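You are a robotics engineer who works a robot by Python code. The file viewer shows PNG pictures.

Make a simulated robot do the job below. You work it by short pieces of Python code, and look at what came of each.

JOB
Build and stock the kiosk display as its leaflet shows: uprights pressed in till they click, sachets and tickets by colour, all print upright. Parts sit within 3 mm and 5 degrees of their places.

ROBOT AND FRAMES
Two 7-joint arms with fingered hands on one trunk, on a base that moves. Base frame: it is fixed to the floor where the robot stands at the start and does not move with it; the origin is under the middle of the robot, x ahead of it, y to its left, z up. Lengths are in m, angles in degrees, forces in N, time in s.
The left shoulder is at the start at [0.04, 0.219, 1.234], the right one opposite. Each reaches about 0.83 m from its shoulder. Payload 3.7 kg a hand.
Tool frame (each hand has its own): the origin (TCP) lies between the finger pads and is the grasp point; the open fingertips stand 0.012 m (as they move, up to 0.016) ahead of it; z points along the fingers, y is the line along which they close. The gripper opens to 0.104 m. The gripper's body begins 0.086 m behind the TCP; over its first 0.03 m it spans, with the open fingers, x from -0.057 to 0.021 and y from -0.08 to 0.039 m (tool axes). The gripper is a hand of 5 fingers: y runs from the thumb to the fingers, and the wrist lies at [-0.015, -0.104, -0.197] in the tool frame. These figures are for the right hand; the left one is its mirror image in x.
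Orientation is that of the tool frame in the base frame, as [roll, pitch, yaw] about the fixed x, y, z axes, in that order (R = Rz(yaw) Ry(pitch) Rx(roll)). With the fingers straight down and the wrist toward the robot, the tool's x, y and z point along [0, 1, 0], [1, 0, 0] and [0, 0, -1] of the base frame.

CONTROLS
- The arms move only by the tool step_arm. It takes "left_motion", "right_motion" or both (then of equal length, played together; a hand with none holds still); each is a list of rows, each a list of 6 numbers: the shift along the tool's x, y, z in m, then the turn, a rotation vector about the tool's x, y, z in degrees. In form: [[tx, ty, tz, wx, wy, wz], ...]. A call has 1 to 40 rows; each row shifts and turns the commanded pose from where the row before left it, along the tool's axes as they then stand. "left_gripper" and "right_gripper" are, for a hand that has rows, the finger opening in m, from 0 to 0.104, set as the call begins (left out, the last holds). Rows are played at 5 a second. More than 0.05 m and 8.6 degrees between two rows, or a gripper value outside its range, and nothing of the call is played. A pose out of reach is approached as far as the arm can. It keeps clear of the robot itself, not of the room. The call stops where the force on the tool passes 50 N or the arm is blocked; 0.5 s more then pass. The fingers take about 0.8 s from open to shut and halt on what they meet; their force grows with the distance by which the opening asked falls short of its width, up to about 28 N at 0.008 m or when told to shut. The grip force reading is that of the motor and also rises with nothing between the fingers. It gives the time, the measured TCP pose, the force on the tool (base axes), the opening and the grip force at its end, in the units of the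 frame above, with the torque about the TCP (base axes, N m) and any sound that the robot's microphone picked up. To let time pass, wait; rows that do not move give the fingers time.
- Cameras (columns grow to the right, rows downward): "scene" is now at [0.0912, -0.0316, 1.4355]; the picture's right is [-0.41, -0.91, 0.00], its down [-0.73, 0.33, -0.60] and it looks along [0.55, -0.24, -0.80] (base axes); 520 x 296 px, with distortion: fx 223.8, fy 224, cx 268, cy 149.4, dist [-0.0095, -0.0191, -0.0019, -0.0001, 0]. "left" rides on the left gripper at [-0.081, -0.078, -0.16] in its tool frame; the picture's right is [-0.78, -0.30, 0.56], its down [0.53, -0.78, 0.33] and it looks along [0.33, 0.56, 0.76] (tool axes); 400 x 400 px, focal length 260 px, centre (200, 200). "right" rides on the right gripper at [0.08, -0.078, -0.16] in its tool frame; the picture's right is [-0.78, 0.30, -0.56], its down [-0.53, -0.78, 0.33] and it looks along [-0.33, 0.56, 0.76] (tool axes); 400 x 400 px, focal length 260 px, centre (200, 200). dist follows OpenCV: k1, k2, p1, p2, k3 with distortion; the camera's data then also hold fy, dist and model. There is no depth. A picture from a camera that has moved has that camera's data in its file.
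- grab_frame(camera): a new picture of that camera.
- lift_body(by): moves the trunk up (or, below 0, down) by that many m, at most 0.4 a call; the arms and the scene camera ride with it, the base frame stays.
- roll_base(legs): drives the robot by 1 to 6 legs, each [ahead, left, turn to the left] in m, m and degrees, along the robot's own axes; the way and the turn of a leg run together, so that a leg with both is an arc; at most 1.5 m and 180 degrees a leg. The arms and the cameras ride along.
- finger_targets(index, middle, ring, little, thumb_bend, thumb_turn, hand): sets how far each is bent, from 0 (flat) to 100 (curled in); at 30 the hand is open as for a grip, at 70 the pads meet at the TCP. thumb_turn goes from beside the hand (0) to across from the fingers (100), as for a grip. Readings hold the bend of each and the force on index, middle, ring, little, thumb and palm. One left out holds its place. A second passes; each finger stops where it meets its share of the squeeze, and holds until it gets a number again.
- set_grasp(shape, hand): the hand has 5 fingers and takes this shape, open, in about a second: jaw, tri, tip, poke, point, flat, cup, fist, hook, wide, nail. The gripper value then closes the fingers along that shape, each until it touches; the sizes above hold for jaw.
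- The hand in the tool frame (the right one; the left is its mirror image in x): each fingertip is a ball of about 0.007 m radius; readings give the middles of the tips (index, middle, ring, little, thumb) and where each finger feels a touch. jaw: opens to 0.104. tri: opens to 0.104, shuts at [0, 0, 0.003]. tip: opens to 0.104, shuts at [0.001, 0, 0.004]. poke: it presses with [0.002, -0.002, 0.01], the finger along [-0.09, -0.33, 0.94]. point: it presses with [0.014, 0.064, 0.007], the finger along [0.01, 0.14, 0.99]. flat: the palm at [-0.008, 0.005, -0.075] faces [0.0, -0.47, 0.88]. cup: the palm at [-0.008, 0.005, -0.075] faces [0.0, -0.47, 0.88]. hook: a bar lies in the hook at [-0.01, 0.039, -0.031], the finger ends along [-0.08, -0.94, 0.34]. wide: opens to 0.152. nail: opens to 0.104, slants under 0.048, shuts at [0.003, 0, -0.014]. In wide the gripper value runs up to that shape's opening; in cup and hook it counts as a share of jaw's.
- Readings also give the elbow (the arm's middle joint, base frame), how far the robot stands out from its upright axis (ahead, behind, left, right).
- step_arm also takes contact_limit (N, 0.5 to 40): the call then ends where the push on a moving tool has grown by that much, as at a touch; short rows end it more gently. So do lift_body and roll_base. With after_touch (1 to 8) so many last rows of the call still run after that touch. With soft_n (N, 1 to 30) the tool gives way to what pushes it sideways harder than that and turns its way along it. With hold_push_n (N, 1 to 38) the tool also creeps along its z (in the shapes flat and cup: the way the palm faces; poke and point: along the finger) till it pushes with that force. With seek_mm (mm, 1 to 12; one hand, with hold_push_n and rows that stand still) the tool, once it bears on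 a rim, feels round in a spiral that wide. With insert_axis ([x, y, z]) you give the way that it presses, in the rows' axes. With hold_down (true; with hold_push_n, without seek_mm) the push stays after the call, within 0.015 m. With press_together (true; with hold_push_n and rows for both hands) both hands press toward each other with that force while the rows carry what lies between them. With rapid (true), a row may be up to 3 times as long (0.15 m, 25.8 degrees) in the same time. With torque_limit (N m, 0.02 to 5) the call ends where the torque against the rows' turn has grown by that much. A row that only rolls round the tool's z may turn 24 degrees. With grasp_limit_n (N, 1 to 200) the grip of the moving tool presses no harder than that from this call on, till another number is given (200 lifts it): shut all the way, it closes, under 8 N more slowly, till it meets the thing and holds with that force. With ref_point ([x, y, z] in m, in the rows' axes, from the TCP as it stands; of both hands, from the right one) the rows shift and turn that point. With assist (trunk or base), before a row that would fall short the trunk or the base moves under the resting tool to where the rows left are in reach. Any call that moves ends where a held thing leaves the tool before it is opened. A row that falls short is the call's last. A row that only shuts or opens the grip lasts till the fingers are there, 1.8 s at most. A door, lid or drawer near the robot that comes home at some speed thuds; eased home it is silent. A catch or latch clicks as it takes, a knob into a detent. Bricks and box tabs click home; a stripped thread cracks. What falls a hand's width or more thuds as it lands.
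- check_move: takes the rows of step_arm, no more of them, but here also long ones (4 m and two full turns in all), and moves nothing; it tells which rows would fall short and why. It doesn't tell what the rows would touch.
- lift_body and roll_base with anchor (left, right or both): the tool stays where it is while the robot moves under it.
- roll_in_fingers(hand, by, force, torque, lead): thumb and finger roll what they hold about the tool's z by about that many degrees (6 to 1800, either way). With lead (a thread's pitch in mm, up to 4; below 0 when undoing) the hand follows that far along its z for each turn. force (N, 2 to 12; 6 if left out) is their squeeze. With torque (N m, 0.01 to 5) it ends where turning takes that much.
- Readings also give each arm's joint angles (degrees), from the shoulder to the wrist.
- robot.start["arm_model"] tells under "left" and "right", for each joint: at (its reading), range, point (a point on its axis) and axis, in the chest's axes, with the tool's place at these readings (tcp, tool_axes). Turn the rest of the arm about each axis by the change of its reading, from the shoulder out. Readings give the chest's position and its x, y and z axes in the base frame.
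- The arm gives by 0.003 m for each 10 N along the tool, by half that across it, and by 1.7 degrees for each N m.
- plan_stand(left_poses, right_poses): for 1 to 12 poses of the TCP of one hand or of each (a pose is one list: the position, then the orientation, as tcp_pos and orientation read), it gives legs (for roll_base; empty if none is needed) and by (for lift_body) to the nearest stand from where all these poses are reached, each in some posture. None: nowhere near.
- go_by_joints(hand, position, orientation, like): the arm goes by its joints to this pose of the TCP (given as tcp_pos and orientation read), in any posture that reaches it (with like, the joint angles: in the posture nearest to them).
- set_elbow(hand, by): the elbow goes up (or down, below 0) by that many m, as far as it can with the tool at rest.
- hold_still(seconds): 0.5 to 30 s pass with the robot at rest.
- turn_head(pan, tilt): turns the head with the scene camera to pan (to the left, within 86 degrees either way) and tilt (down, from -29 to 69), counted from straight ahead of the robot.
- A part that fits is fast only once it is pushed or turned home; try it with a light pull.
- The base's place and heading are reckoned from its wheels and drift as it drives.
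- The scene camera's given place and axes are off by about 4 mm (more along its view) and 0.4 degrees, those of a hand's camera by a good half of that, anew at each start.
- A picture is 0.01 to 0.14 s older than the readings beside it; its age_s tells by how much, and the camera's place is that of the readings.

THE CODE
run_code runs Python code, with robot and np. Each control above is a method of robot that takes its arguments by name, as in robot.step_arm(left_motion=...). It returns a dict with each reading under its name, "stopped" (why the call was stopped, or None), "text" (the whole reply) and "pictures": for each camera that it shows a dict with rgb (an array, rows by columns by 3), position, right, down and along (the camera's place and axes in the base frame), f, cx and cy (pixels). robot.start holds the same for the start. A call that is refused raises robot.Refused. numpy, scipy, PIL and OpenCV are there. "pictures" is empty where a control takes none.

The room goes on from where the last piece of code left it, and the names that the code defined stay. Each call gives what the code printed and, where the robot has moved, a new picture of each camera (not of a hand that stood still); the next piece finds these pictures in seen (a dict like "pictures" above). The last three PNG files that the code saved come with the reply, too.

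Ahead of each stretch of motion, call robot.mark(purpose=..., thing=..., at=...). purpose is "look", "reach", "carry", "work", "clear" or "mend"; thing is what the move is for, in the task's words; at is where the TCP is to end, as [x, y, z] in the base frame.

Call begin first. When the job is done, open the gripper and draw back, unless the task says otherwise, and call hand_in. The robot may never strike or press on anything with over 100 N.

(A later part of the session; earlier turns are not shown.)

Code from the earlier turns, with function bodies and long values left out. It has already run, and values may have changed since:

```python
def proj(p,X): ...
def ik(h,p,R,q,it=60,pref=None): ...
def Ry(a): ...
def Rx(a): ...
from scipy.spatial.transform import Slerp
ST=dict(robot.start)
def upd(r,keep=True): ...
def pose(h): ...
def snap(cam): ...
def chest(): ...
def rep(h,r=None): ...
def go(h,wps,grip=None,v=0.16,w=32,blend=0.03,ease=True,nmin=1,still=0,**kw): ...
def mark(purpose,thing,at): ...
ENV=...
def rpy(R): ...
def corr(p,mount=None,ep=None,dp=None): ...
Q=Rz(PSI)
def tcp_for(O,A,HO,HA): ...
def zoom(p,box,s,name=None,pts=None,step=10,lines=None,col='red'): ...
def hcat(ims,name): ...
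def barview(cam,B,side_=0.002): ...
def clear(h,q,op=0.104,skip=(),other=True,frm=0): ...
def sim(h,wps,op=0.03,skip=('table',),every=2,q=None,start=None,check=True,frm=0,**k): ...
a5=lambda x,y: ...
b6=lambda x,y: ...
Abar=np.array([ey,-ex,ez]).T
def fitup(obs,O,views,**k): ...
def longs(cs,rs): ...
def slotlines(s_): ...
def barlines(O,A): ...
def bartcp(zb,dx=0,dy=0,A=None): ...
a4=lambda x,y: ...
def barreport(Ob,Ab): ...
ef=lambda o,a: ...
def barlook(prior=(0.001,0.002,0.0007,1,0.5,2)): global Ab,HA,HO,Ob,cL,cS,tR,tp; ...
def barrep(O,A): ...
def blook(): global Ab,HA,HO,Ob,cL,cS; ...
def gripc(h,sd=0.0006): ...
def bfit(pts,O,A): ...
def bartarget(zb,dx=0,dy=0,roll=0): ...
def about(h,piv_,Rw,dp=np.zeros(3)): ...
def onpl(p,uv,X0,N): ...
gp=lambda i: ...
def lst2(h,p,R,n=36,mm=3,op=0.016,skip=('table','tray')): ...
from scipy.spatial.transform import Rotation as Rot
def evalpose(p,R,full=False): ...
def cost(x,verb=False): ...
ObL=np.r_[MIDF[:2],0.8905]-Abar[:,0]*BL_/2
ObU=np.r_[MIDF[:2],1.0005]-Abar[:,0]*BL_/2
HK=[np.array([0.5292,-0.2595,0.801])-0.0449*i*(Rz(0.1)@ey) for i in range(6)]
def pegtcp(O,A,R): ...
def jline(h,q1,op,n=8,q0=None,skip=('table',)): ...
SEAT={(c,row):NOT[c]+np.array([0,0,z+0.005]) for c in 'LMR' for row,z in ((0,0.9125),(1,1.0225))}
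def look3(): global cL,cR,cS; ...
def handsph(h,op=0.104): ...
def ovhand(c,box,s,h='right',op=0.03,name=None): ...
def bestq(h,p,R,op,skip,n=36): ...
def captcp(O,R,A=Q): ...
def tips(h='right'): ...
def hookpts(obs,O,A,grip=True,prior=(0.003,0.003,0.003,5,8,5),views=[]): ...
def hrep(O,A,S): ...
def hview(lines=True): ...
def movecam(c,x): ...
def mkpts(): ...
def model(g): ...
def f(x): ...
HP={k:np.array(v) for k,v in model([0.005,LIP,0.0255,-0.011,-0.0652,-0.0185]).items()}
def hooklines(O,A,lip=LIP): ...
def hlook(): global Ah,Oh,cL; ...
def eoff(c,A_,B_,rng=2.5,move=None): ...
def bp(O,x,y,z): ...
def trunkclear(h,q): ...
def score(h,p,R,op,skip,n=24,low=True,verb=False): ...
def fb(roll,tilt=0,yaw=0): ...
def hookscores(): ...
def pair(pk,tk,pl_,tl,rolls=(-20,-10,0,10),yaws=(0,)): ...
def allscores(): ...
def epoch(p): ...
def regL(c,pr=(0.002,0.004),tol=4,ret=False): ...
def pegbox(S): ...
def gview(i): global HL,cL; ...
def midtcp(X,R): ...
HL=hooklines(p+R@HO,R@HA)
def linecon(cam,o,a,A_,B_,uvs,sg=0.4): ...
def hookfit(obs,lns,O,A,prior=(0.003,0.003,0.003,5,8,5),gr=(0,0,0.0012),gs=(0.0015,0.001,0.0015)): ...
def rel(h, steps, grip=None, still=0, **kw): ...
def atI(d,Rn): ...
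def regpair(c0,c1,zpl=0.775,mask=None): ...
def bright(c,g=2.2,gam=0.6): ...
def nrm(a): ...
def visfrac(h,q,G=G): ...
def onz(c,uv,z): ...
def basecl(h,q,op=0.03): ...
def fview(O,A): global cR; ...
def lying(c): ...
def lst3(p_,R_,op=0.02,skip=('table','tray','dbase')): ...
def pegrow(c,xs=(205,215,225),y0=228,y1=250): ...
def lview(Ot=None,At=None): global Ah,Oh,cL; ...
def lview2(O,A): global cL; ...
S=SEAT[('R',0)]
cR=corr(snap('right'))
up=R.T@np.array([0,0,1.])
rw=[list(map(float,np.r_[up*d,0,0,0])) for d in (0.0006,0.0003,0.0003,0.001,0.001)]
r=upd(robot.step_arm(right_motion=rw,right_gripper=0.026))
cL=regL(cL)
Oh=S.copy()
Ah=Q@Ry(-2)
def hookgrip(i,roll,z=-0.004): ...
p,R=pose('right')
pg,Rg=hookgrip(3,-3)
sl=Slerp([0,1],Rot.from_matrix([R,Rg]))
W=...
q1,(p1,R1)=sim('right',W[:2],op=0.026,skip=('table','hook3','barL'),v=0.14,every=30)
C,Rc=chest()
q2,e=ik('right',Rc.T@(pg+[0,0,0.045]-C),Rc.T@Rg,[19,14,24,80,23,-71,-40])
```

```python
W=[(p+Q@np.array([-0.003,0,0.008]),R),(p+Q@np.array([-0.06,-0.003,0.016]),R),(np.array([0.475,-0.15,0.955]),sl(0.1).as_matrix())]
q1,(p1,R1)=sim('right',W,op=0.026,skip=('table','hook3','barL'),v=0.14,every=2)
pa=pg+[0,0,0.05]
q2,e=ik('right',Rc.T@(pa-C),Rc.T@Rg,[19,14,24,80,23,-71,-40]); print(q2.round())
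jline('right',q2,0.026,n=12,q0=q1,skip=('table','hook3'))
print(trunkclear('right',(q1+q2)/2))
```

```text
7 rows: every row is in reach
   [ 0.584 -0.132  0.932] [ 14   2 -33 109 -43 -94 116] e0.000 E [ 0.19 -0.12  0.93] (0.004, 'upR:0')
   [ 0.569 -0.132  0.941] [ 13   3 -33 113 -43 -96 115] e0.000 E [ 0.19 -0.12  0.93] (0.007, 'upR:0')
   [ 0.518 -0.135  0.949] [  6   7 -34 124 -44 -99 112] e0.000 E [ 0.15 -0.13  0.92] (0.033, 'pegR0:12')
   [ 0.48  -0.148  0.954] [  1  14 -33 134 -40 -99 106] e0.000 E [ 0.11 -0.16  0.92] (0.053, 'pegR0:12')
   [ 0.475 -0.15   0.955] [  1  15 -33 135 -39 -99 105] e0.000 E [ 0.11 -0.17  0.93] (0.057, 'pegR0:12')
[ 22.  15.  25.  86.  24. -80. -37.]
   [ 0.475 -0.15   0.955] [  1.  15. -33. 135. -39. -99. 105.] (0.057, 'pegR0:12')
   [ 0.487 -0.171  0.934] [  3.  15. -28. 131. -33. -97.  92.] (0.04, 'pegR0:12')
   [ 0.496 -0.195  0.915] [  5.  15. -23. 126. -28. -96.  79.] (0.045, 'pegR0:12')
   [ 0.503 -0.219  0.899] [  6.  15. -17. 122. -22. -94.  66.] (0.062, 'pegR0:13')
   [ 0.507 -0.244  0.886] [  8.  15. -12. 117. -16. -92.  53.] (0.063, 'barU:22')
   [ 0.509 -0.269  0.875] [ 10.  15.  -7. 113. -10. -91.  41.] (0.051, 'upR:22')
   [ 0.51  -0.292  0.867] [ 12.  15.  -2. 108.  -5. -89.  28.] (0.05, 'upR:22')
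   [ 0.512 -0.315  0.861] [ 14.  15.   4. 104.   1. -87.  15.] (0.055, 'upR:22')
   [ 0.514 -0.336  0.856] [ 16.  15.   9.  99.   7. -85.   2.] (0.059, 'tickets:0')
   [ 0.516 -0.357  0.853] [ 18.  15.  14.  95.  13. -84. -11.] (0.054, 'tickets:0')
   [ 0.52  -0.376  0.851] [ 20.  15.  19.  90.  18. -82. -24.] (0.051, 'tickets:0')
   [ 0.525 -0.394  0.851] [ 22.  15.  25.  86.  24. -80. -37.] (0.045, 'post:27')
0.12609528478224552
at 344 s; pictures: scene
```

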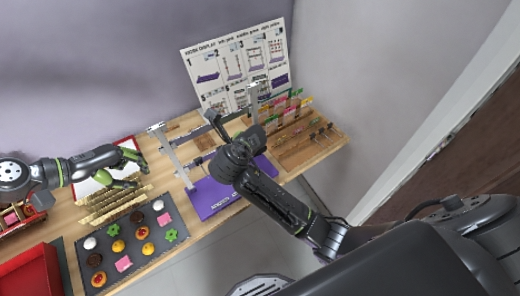

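```python
def goj(h,p_,R_,like):
    r=upd(robot.go_by_joints(hand=h,position=[float(x) for x in p_],orientation=[float(x) for x in rpy(R_)],like=[float(x) for x in like])); rep(h,r); return r
mark('clear','hook 3',W[-1][0])
r=go('right',W,v=0.14,grip=0.022)
mark('reach','hook 4',pg)
r=goj('right',pa,Rg,q2)
print(clear('right',np.array(ST['right_joint angles']),0.022,frm=24))
def gview2(i,box=(130,175,250,305)):
    global cL,HL
    look3(); cL=regL(cL); T=tips(); HL=sum([hooklines(h_,Q@Ry(-2)) for h_ in HK[i:i+2]],[])
    u=proj(cL,HK[i]).round().astype(int)
    a=zoom(bright(cR,1.7,0.75),box,7,step=10,lines=HL,pts=T[[0,4]]); b=zoom(cL,(u[0]-25,u[1]-30,u[0]+35,u[1]+22),16,step=5,pts=T[[0,4]],lines=HL); hcat([a,b],'a.png')
    print(((T-HK[i])@Q*1e3)[[0,4]].round(1),ST['right_fingertips'][0],ST['right_fingertips'][4],ST['right_finger forces'])
gview2(3,(110,175,230,305))
```

```text
right t 345.9 stop: None p [0.4766, -0.1486, 0.957] o [174.3, -41.7, 8.9] F [-0.2, -0.4, -0.4] M [0.0, -0.03, 0.0] w 0.0249 g 0.1 ff [0.0, 0.0, 0.0, 0.0, 0.0, 0.0] 
   q [0.7, 13.7, -33.3, 135.2, -40.2, -99.4, 104.1] E [0.1054, -0.1668, 0.9231]
   >> right joints allow a turn about the tool's z of: [40.0, -140.0]
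right t 349.2 stop: None p [0.5256, -0.3953, 0.8492] o [-179.6, 3.0, 87.8] F [1.0, 0.5, -0.1] M [-0.02, 0.01, -0.01] w 0.0249 g 0.0 ff [0.0, 0.0, 0.0, 0.0, 0.0, 0.0] 
   q [21.0, 16.3, 23.2, 86.4, 25.0, -80.2, -34.9] E [0.2008, -0.2208, 0.959]
(0.043, 'post:27')
regL n 103 [ 1.04 -0.34  0.42 -0.03  0.    0.08] med 0.12
[[ 19.   -0.4  44.6]
 [-18.2  -1.2  45.6]] [0.0009, 0.0176, 0.0034] [0.0001, -0.0196, 0.0027] [0.0, 0.0, 0.0, 0.0, 0.0, 0.0]
at 349 s; pictures: scene, right, a.png
```

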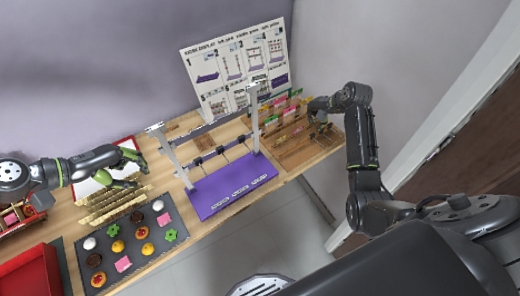

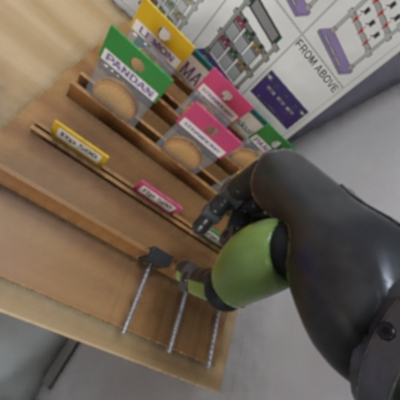

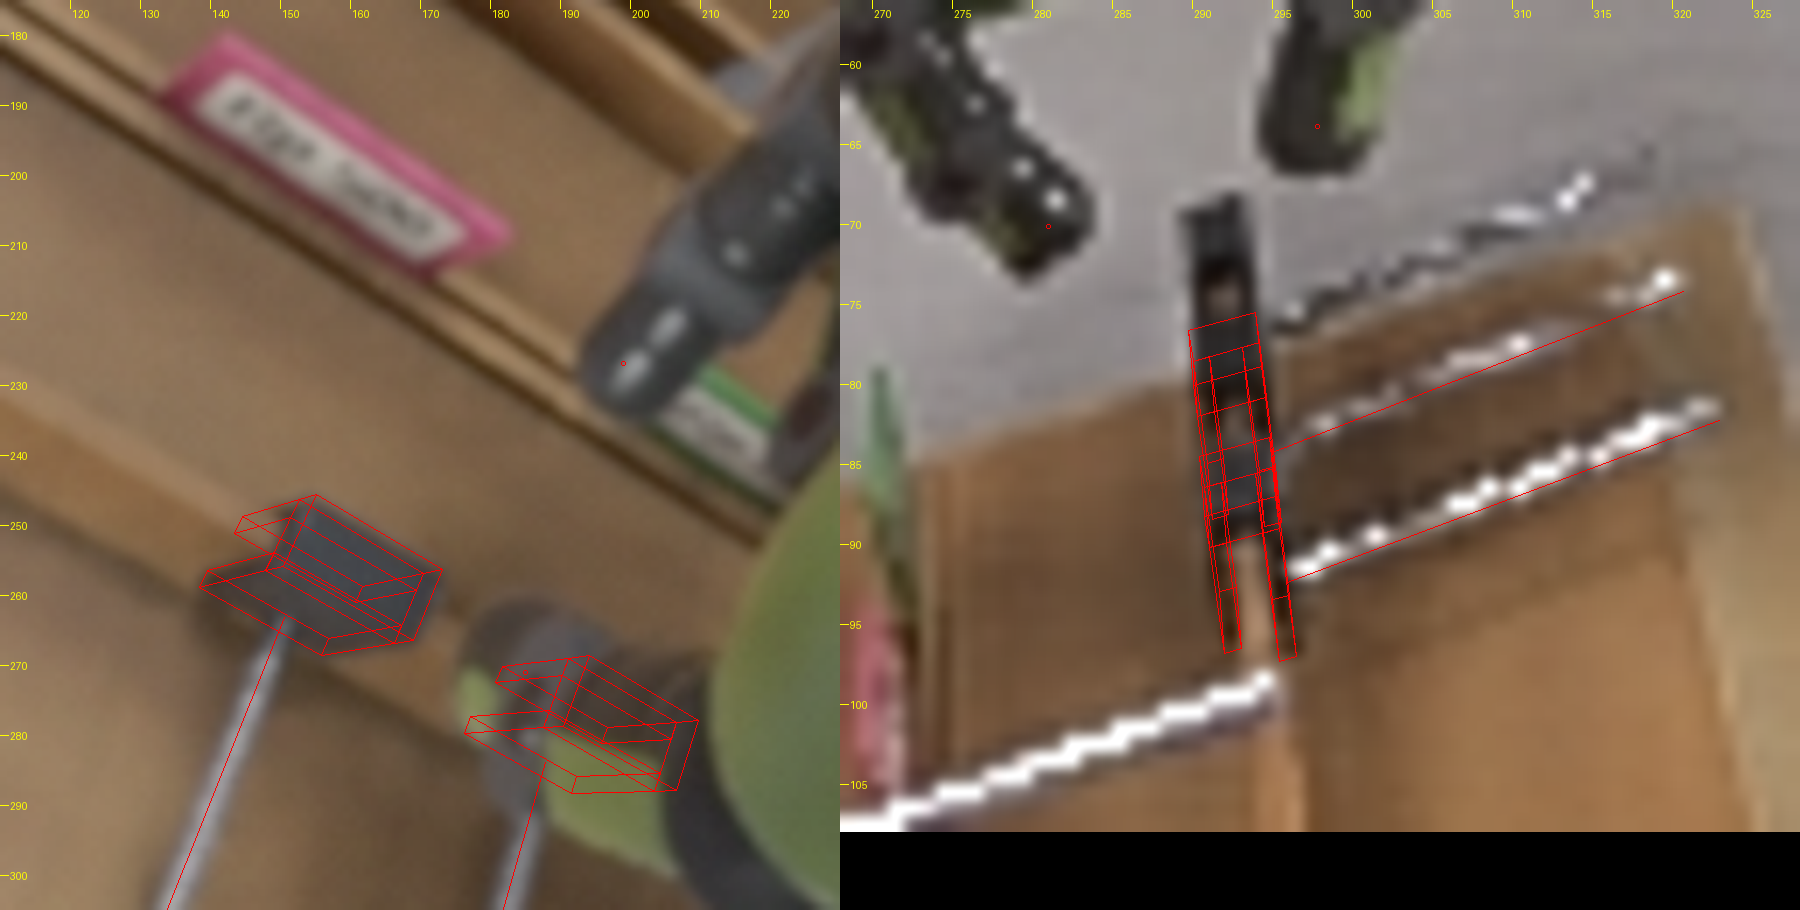

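```python
r=rel('right',[[-0.4,0.8,-30],[-0.4,0.8,-48.8]],v=0.04,contact_limit=3)
gview2(3)
```

```text
right t 352.5 stop: None p [0.5249, -0.395, 0.7996] o [-180.0, 3.3, 87.8] F [-1.3, -0.3, -0.3] M [0.03, -0.02, -0.02] w 0.0249 g 0.1 ff [0.1, 0.0, 0.0, 0.0, 0.0, 0.0] 
   q [18.6, 15.0, 22.9, 80.4, 25.6, -71.6, -38.0] E [0.1923, -0.2104, 0.9524]
   >> right joints allow a turn about the tool's z of: [150.0, -70.0]
regL n 103 [ 0.98 -0.35  0.44 -0.02 -0.01  0.08] med 0.11
[[ 18.3  -0.2  -4.8]
 [-18.9  -0.9  -4.1]] [0.0009, 0.0176, 0.0034] [0.0001, -0.0196, 0.0027] [0.1, 0.0, 0.0, 0.0, 0.0, 0.0]
at 352 s; pictures: scene, right, a.png
```

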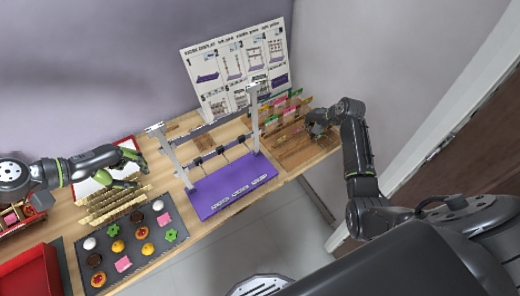

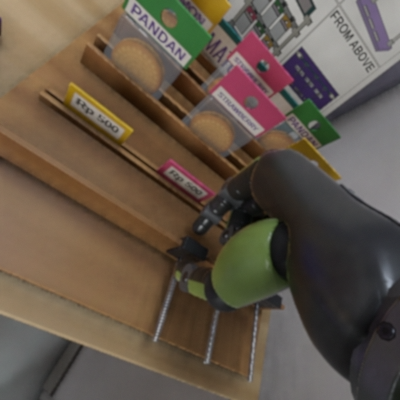

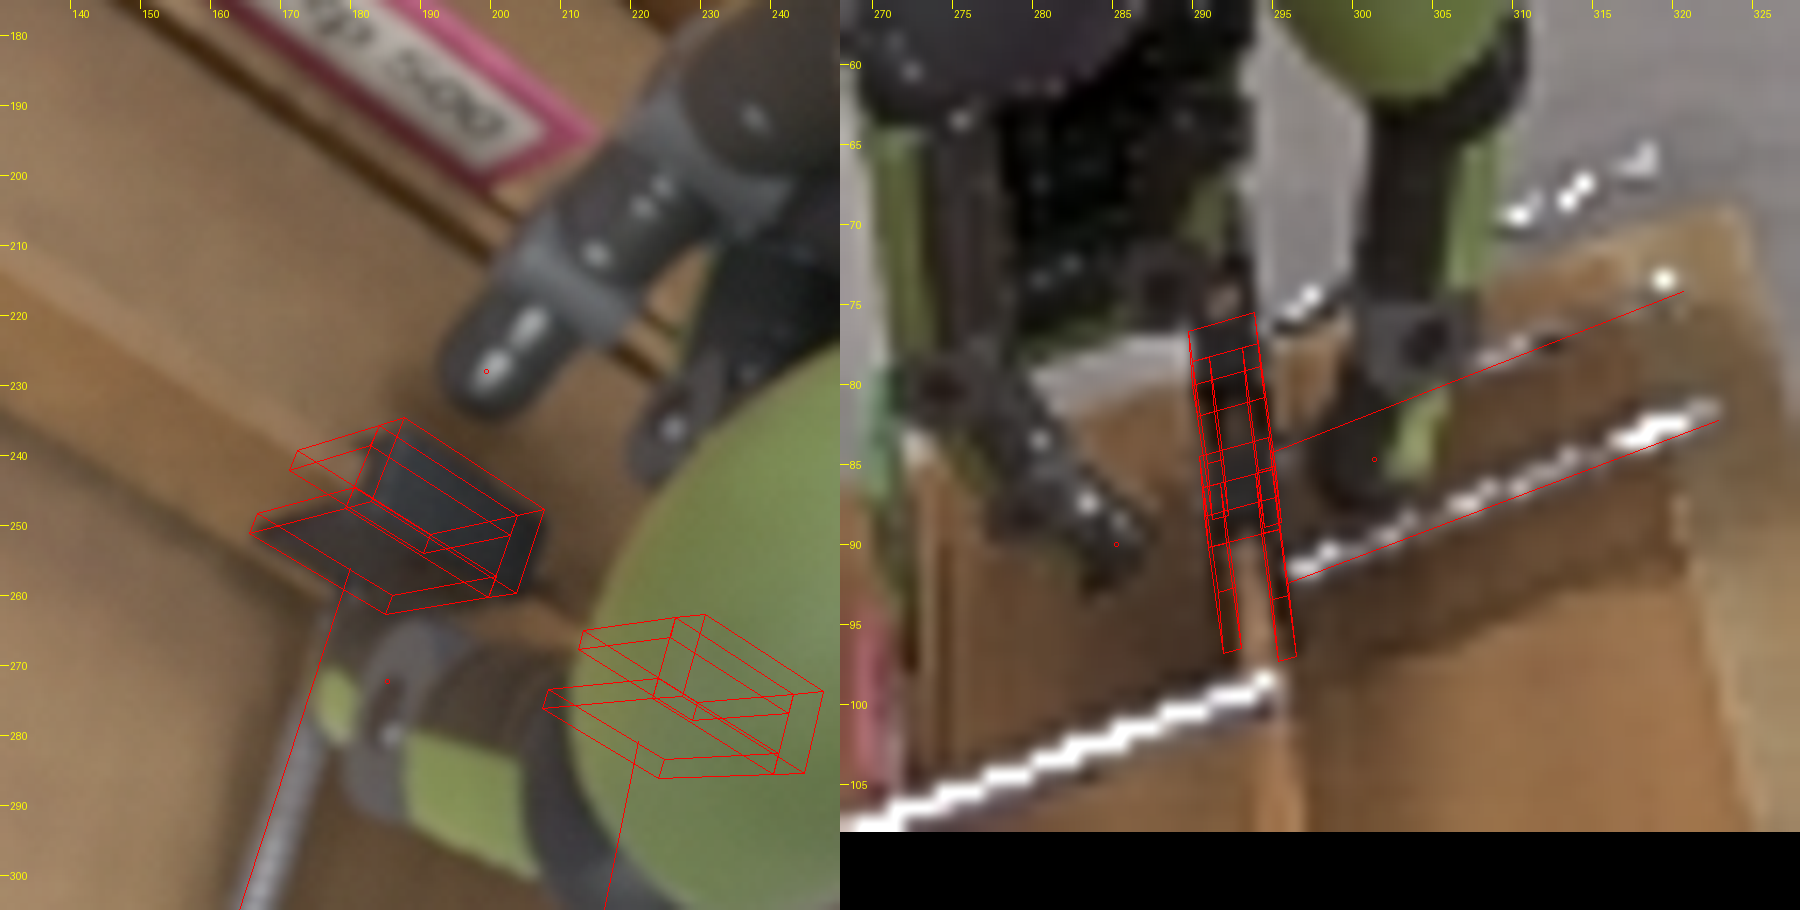

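```python
r=upd(robot.step_arm(right_motion=[[0.]*6]*6,right_gripper=0.0,grasp_limit_n=7.5)); rep('right',r); print(ST['right_mean force'],ST['right_touch'])
gview2(3)
```

```text
right t 355.1 stop: None p [0.5248, -0.3945, 0.7994] o [-180.0, 3.3, 87.8] F [-0.5, 0.0, 0.4] M [0.03, 0.01, 0.03] w 0.0077 g 7.6 ff [6.0, 0.0, 0.1, 0.0, 6.8, 0.0] 
   q [18.6, 15.0, 22.9, 80.5, 25.5, -71.6, -38.0] E [0.1923, -0.2104, 0.9524]
   >> right joints allow a turn about the tool's z of: [150.0, -70.0]
[-0.23, 0.08, 0.03] [[0.0004, 0.0047, 0.0033], None, None, None, [0.0004, -0.0062, 0.0027]]
regL n 102 [ 0.99 -0.35  0.5  -0.02 -0.    0.07] med 0.11
[[  9.6   0.2  -5.2]
 [-10.6  -0.5  -5. ]] [0.0008, 0.009, 0.0036] [0.0001, -0.0112, 0.0034] [6.0, 0.0, 0.1, 0.0, 6.8, 0.0]
at 355 s; pictures: scene, right, a.png
```

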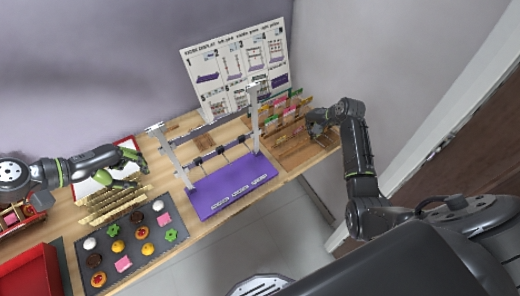

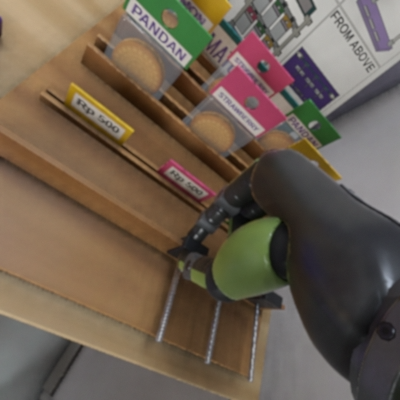

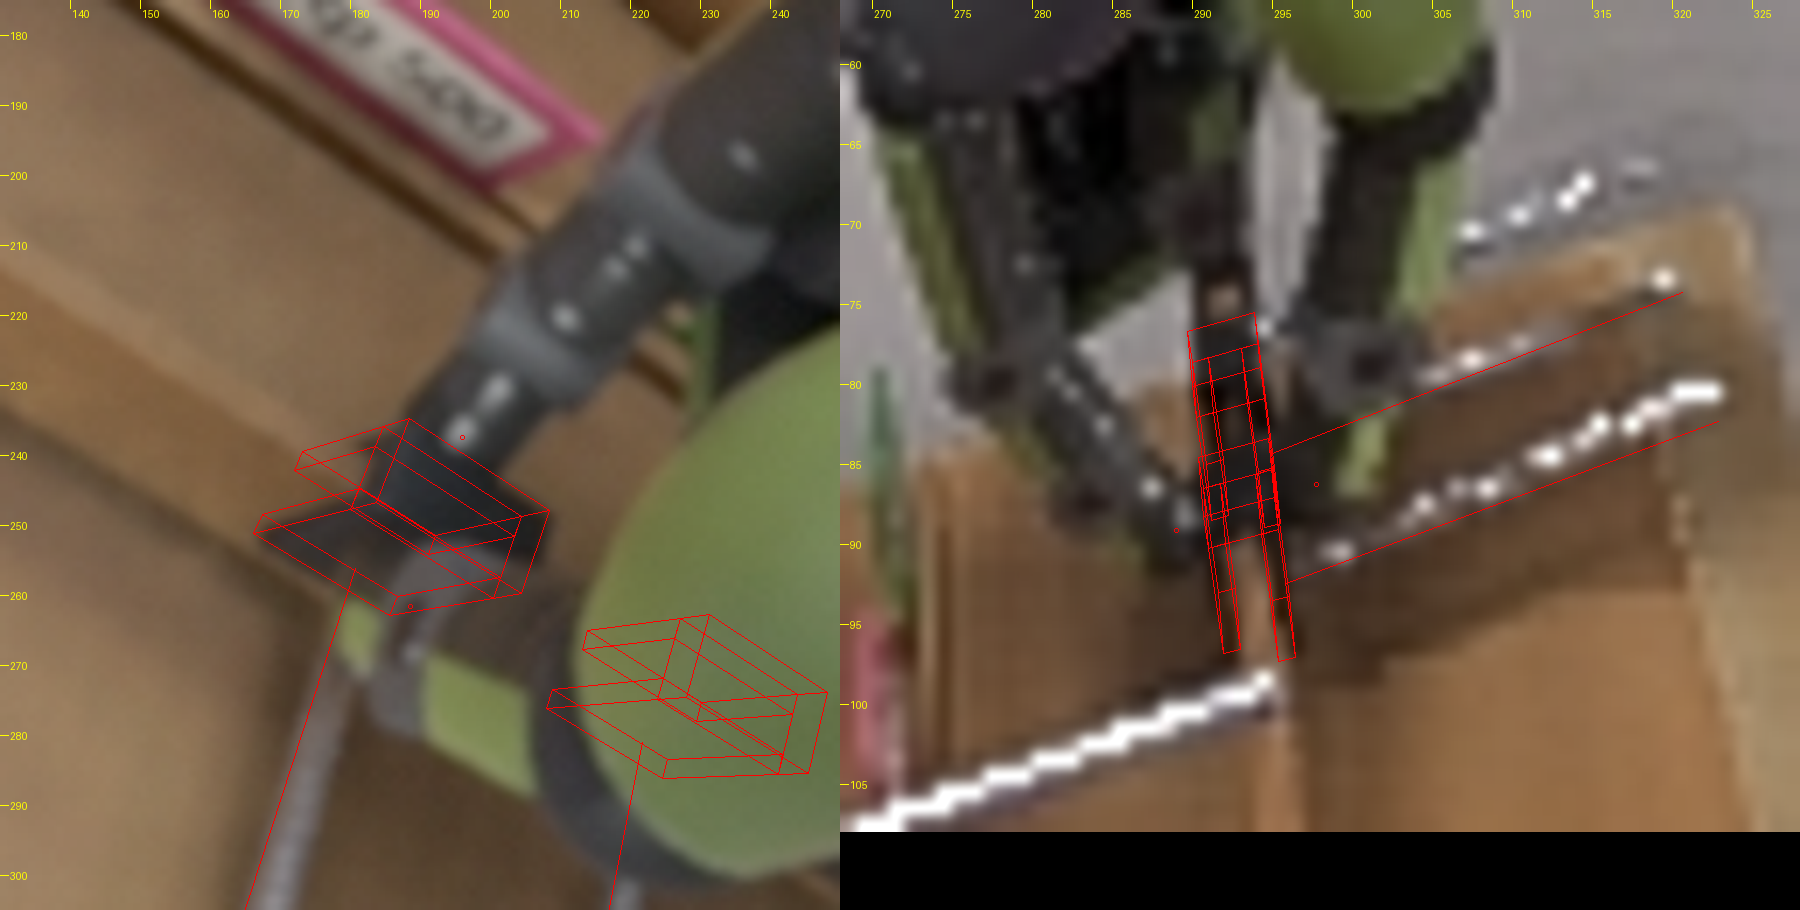

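```python
p,R=pose('right'); HO=R.T@(HK[3]+[0,0,0.0005]-p); HA=R.T@(Q@Ry(-0.5))
S=SEAT[('L',1)]
pM,RM=tcp_for(S+Q@np.array([-0.014,0,0.0205]),Q,HO,HA)
mark('carry','hook 4 to the upper left notch',pM)
r=rel('right',[[0,0,28]],v=0.04); ENV.pop('hook3',None)
p,R=pose('right')
W=[(np.array([0.515,-0.37,0.875]),R),(np.array([0.495,-0.23,1.0]),RM),(np.array([0.52,-0.04,1.05]),RM),(pM+[-0.025,-0.008,0.002],RM),(pM,RM)]
q,_=sim('right',W,op=0.008,skip=('table','barU'),v=0.15,every=2)
cR=corr(snap('right')); zoom(bright(cR,1.7,0.75),(140,200,240,350),7,'a.png',lines=hooklines(p+R@HO,R@HA))
```

```text
right t 356.7 stop: None p [0.5251, -0.3931, 0.8309] o [-180.0, 3.3, 87.8] F [0.6, 0.5, 0.2] M [-0.02, 0.01, 0.02] w 0.0078 g 7.2 ff [6.4, 0.0, 0.1, 0.0, 6.5, 0.0] 
   q [19.4, 15.8, 22.6, 84.6, 25.4, -76.2, -35.7] E [0.193, -0.2183, 0.9585]
   >> right joints allow a turn about the tool's z of: [160.0, -80.0]
20 rows: every row is in reach
   [ 0.525 -0.393  0.831] [ 20  16  23  84  26 -76 -36] e0.000 E [ 0.2  -0.22  0.96] (0.036, 'hook4:12')
   [ 0.52  -0.382  0.852] [ 19  16  22  89  25 -80 -34] e0.000 E [ 0.2  -0.21  0.95] (0.048, 'post:27')
   [ 0.512 -0.347  0.896] [ 18  14  21 101  23 -89 -28] e0.000 E [ 0.2  -0.2   0.95] (0.068, 'post:28')
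   [ 0.505 -0.303  0.935] [ 19  11  17 111  20 -98 -22] e0.000 E [ 0.2  -0.19  0.95] (0.087, 'upR:15')
   [ 0.499 -0.258  0.975] [  22    9   13  120   16 -107  -16] e0.000 E [ 0.22 -0.18  0.95] (0.058, 'upR:2')
   [ 0.498 -0.209  1.005] [  25    7    5  126   13 -114   -9] e0.002 E [ 0.24 -0.17  0.96] (0.036, 'upR:2')
   [ 0.505 -0.152  1.02 ] [  30   17  -13  128   20 -114   14] e0.004 E [ 0.25 -0.22  0.98] (0.031, 'upR:2')
   [ 0.513 -0.095  1.036] [  42   23  -33  127   28 -114   35] e0.001 E [ 0.28 -0.25  1.02] (0.047, 'upR:10')
   [ 0.524 -0.039  1.048] [  53   20  -47  123   31 -114   49] e0.000 E [ 0.32 -0.25  1.06] (0.079, 'upL:2')
   [0.56  0.005 1.047] [  57   12  -51  113   28 -111   50] e0.000 E [ 0.35 -0.21  1.07] (0.028, 'upL:1')
   [0.582 0.013 1.045] [  58   10  -52  108   27 -109   48] e0.000 E [ 0.36 -0.2   1.08] (0.021, 'upL:1')
at 357 s; pictures: scene, right, a.png
```

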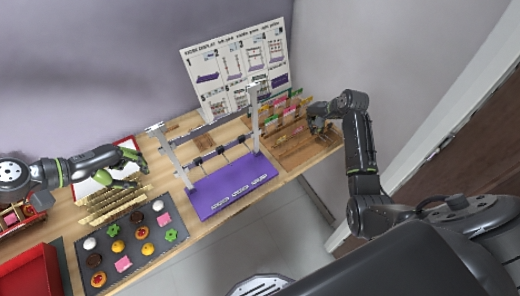

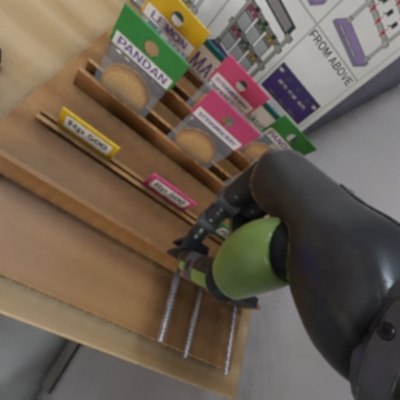

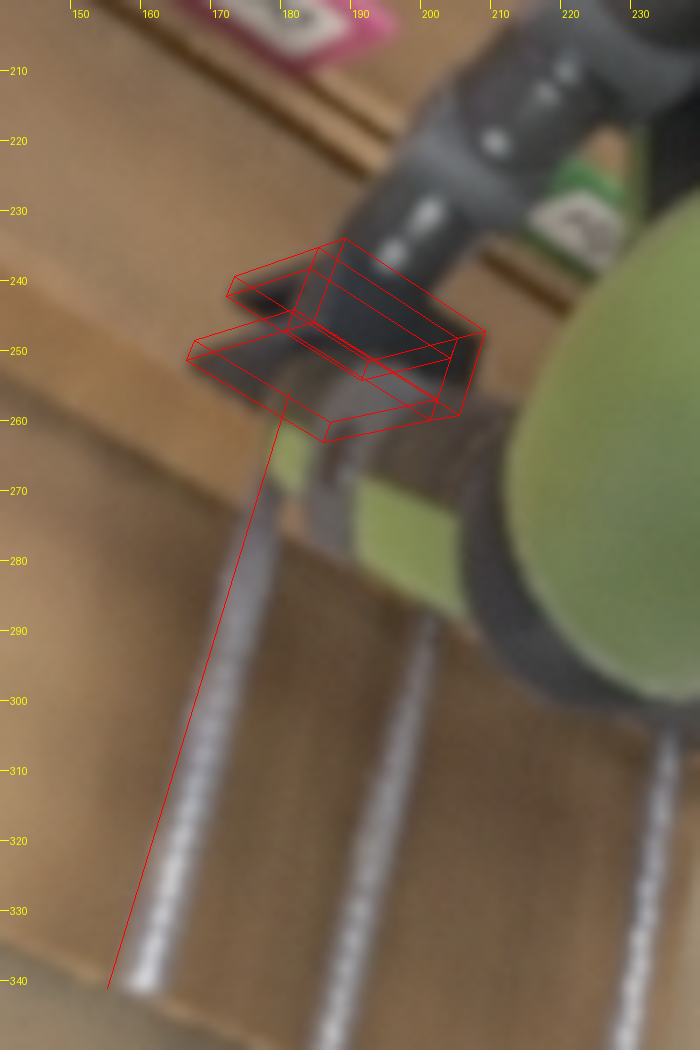

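```python
Rt=Q@Ry(-8)@Q.T@RM
W=[(np.array([0.515,-0.37,0.875]),R),(np.array([0.50,-0.23,1.0]),Rt),(np.array([0.525,-0.04,1.05]),Rt),(pM+[-0.025,-0.008,0.002],RM),(pM,RM)]
q,_=sim('right',W,op=0.008,skip=('table','barU'),v=0.15,every=4)
r=go('right',W,v=0.15)
def hview(lines=True):
    L=hooklines(Oh,Ah,0.023)+barlines(ObL,Abar)+barlines(ObU,Abar) if lines else None
    u=proj(cL,Oh+Ah@np.array([-0.02,0,-0.015])).round().astype(int)
    a=zoom(bright(cR,1.7,0.75),(135,205,235,350),6,step=10,lines=L); b=zoom(cL,(u[0]-50,u[1]-40,u[0]+55,u[1]+40),11,step=5,lines=L); return [a,b]
hlook()
```

```text
20 rows: every row is in reach
   [ 0.525 -0.393  0.831] [ 20  16  23  84  26 -76 -36] e0.000 E [ 0.2  -0.22  0.96] (0.036, 'hook4:12')
   [ 0.513 -0.347  0.895] [ 18  14  21 101  23 -88 -28] e0.000 E [ 0.19 -0.2   0.95] (0.066, 'post:28')
   [ 0.503 -0.259  0.974] [  18    7   15  123   18 -100  -18] e0.000 E [ 0.2  -0.17  0.94] (0.06, 'upR:2')
   [ 0.51  -0.154  1.02 ] [  22   -1   -2  132    4 -109   -7] e0.000 E [ 0.24 -0.12  0.95] (0.036, 'upR:2')
   [ 0.528 -0.041  1.048] [  27  -13  -20  128  -14 -114    0] e0.002 E [ 0.27 -0.06  0.97] (0.08, 'upL:1')
   [0.582 0.013 1.045] [  35  -22  -21  108  -19 -112    3] e0.000 E [ 0.31 -0.02  1.01] (0.021, 'upL:1')
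right t 361.7 stop: None p [0.5805, 0.0109, 1.0458] o [-179.5, 2.9, 87.9] F [-0.3, -0.3, 0.5] M [0.02, -0.01, -0.01] w 0.0081 g 7.6 ff [5.9, 0.1, 0.0, 0.0, 6.0, 0.0] 
   q [59.0, 11.0, -52.3, 108.7, 28.6, -108.8, 49.8] E [0.3582, -0.2088, 1.0825]
   >> right joints allow a turn about the tool's z of: [130.0, -200.0]
regL n 101 [ 1.69 -0.33 -0.07  0.02 -0.01  0.02] med 0.11
cap rel [-15.3  -2.   21.2] bottom rel [-15.3  -1.8  -3.8] roll,pitch,yaw [ 0.4 -0.   0.1]
[0.0008, 0.009, 0.0036] [-0.0012, -0.0119, 0.0026] [5.9, 0.1, 0.0, 0.0, 6.0, 0.0]
at 362 s; pictures: scene, right, a.png, b.png
```

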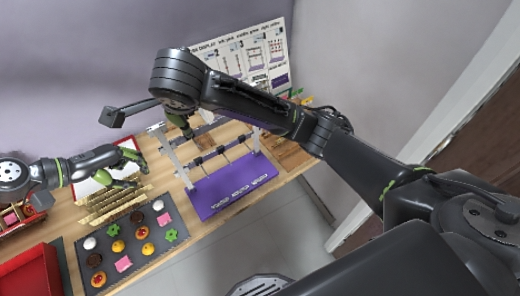

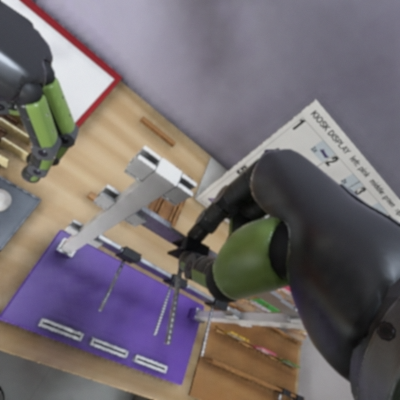

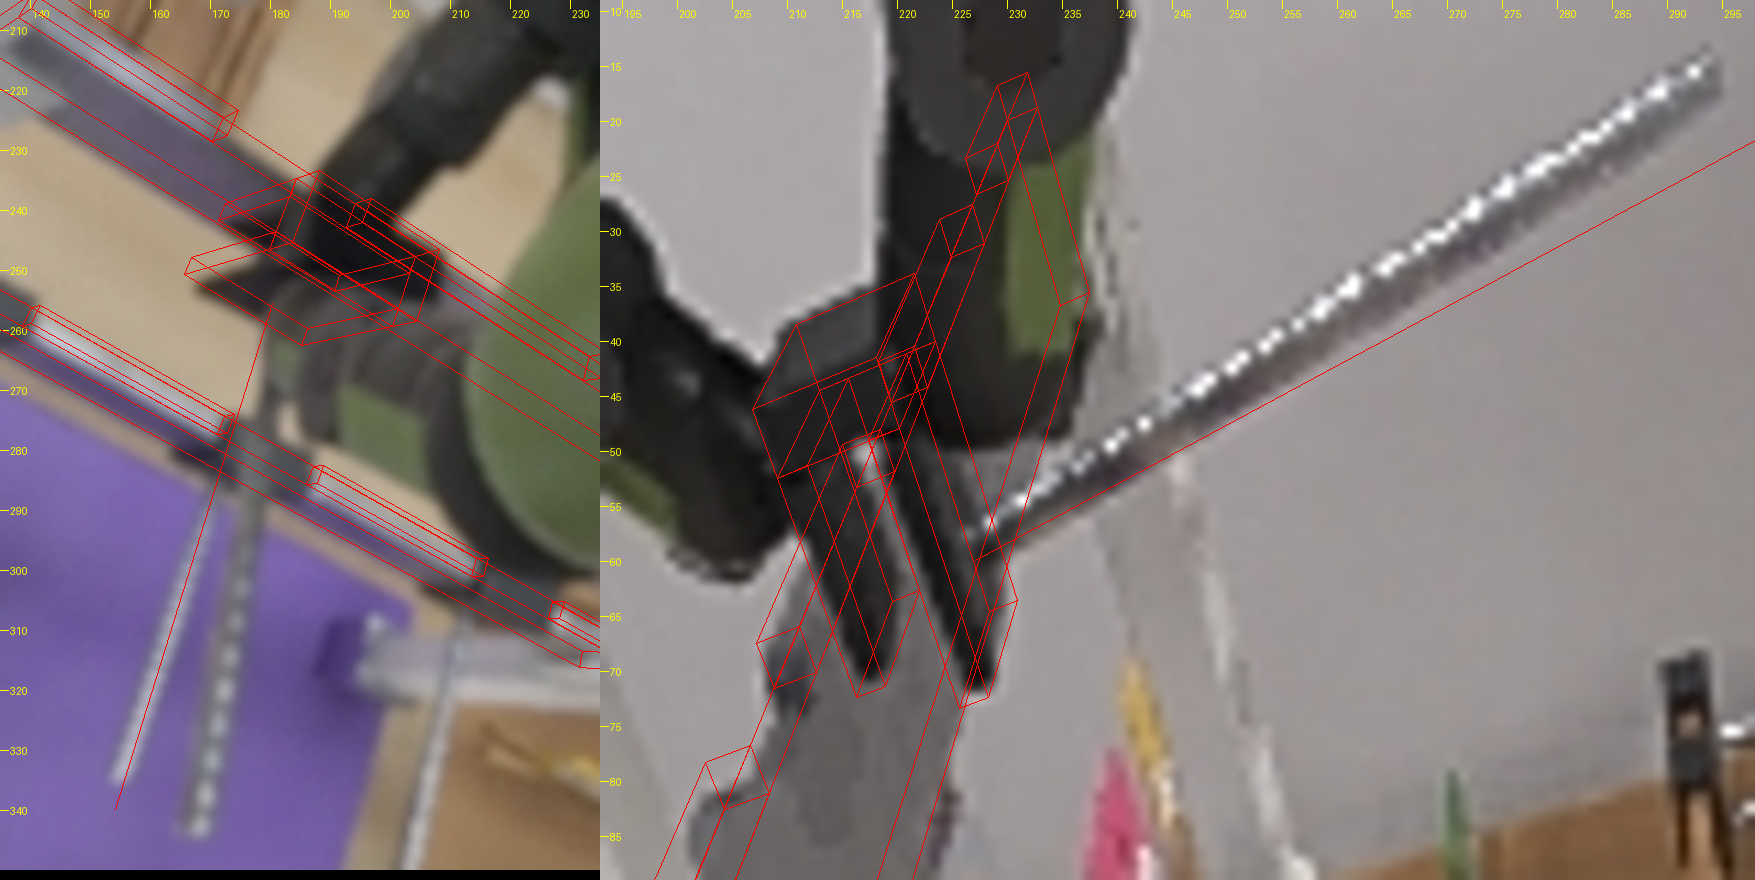

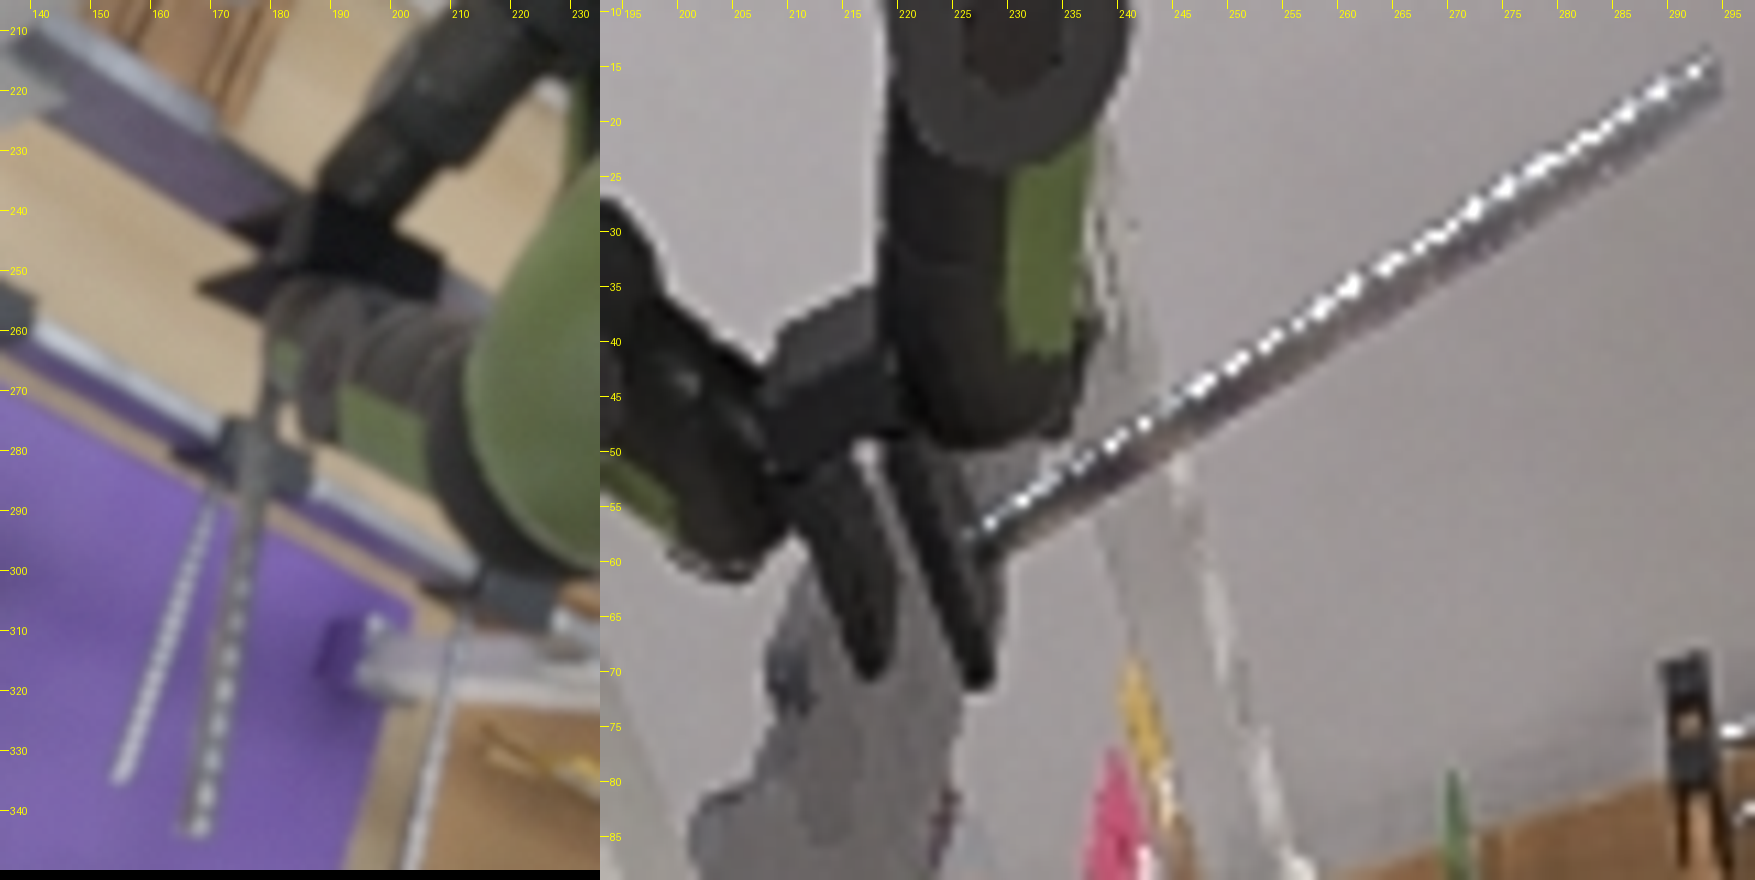

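```python
obs=[(cL,{'pBL':(228.7,71.5),'lBL':(216.4,71.0),'tip':(294.2,15.8),'TRb':(209,38.5)}),(cR,{'pBL':(167.3,253.2),'lBL':(172.6,241.3),'tip':(167.3,343.5),'TRb':(209.5,248.7)})]
lns=[(cL,HP['root'],HP['tip'],[(230,56.8),(260,37.5)]),(cL,HP['TLb'],HP['lBL'],[(208.3,50),(212.5,61.5)]),(cR,HP['root'],HP['tip'],[(177.5,281),(173,310)])]
o_,a_=hookfit(obs,lns,Oh,Ah,gr=(0,0,-0.005),prior=(0.003,0.003,0.003,5,5,10)); hrep(o_,a_,S)
Oh,Ah=o_,a_
hcat(hview(),'a.png')
```

```text
fit mm [ 1.  -1.1  0.4] deg [0.47 2.05 6.07] sd [0.3 0.6 0.3] [1.91 0.51 0.55] rms 1.83 n 31
[ 1.2 -1.9  1.5  0.9  3.  -0.5 -0.5  1.1 -0.  -1.2  0.7 -2.4 -0.4 -1.1  0.3 -8.2  0.1 -0.9  0.9  1.7  1.4 -0.1 -1.2  0.5 -0.4]
cap rel [-14.3  -3.1  21.6] bottom rel [-15.2  -2.7  -3.4] roll,pitch,yaw [1.  2.  6.2]
at 362 s; pictures: a.png
```

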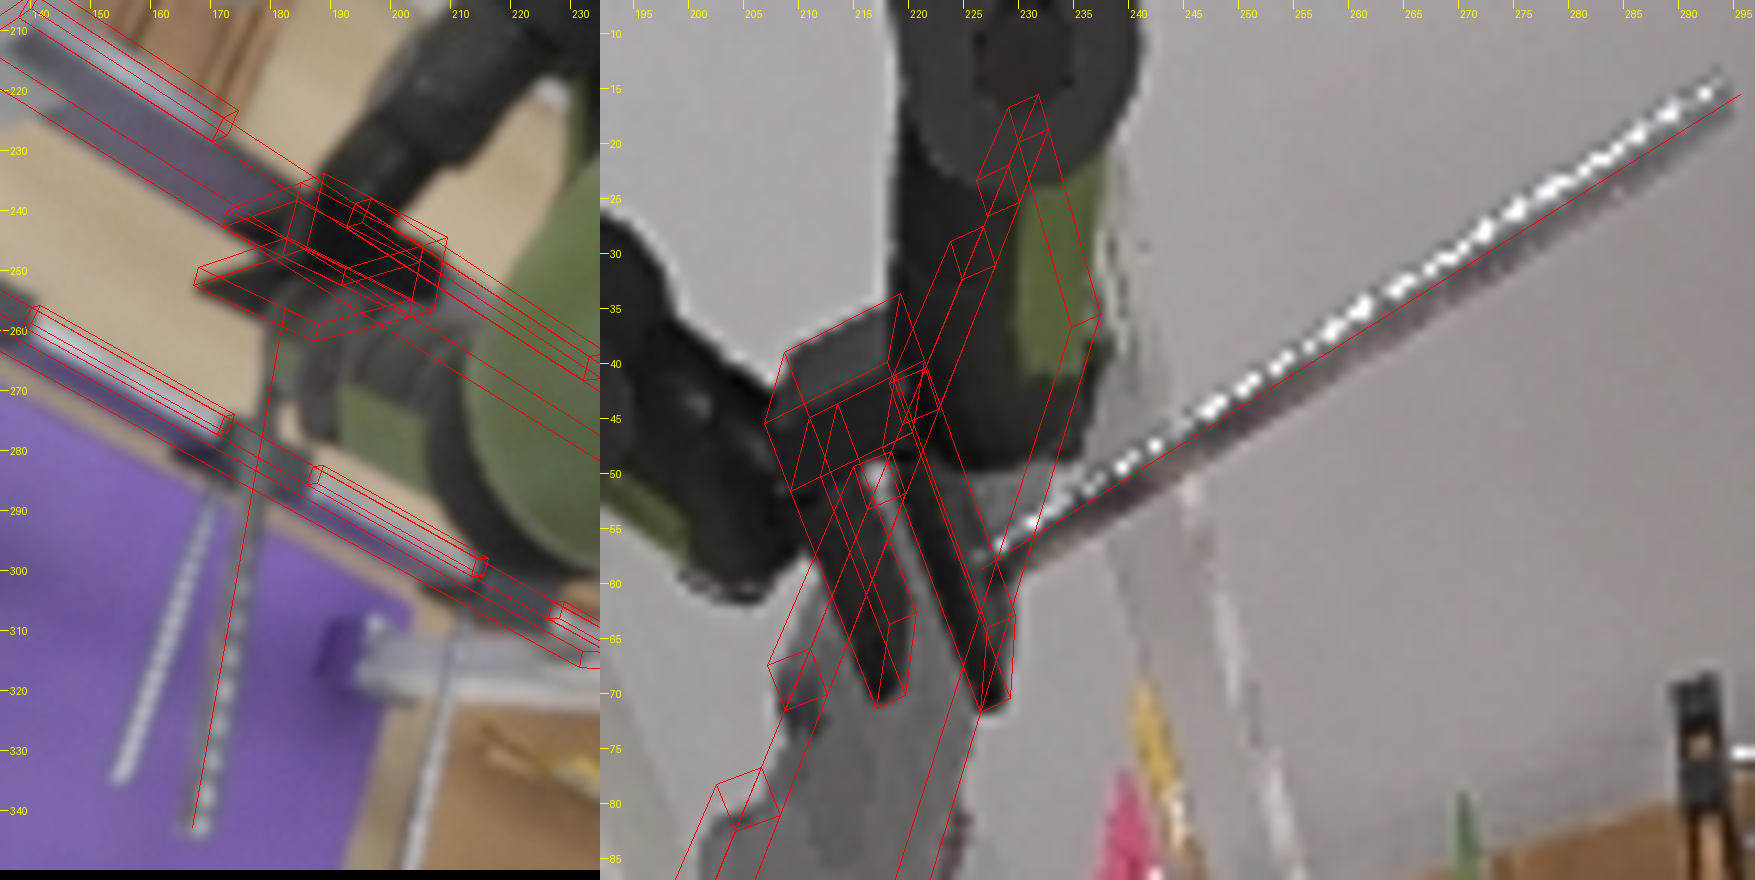

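```python
p,R=pose('right'); HO=R.T@(Oh-p); HA=R.T@Ah
piv=Oh+Ah@np.array([0,0,-0.023])
mark('carry','hook 4 over the upper left notch',p+Q@np.array([0.0145,0.0027,-0.002]))
r=rel('right',[[5,2.7,-1.6,-1,-2,-6.5],[14.5,2.7,-2.1,-1,-2,-6.5]],piv=piv,v=0.02,contact_limit=4)
hlook()
```

```text
right t 363.7 stop: None p [0.597, 0.0156, 1.0439] o [178.8, 4.1, 81.5] F [-0.8, -0.3, -0.6] M [-0.02, 0.05, 0.02] w 0.0081 g 7.7 ff [6.0, 0.1, 0.0, 0.1, 6.3, 0.1] 
   q [66.8, 12.5, -62.6, 104.9, 31.7, -105.8, 61.9] E [0.3752, -0.2163, 1.1208]
   >> right joints allow a turn about the tool's z of: [130.0, -160.0]
regL n 98 [ 1.54 -0.38 -0.04  0.02 -0.01  0.06] med 0.16
cap rel [ 1.9  2.3 19.7] bottom rel [ 1.7  2.1 -5.2] roll,pitch,yaw [-0.4  0.4 -0.2]
[0.0008, 0.009, 0.0036] [0.0008, -0.0124, 0.0034] [6.0, 0.1, 0.0, 0.1, 6.3, 0.1]
at 364 s; pictures: scene, right, a.png, b.png
```

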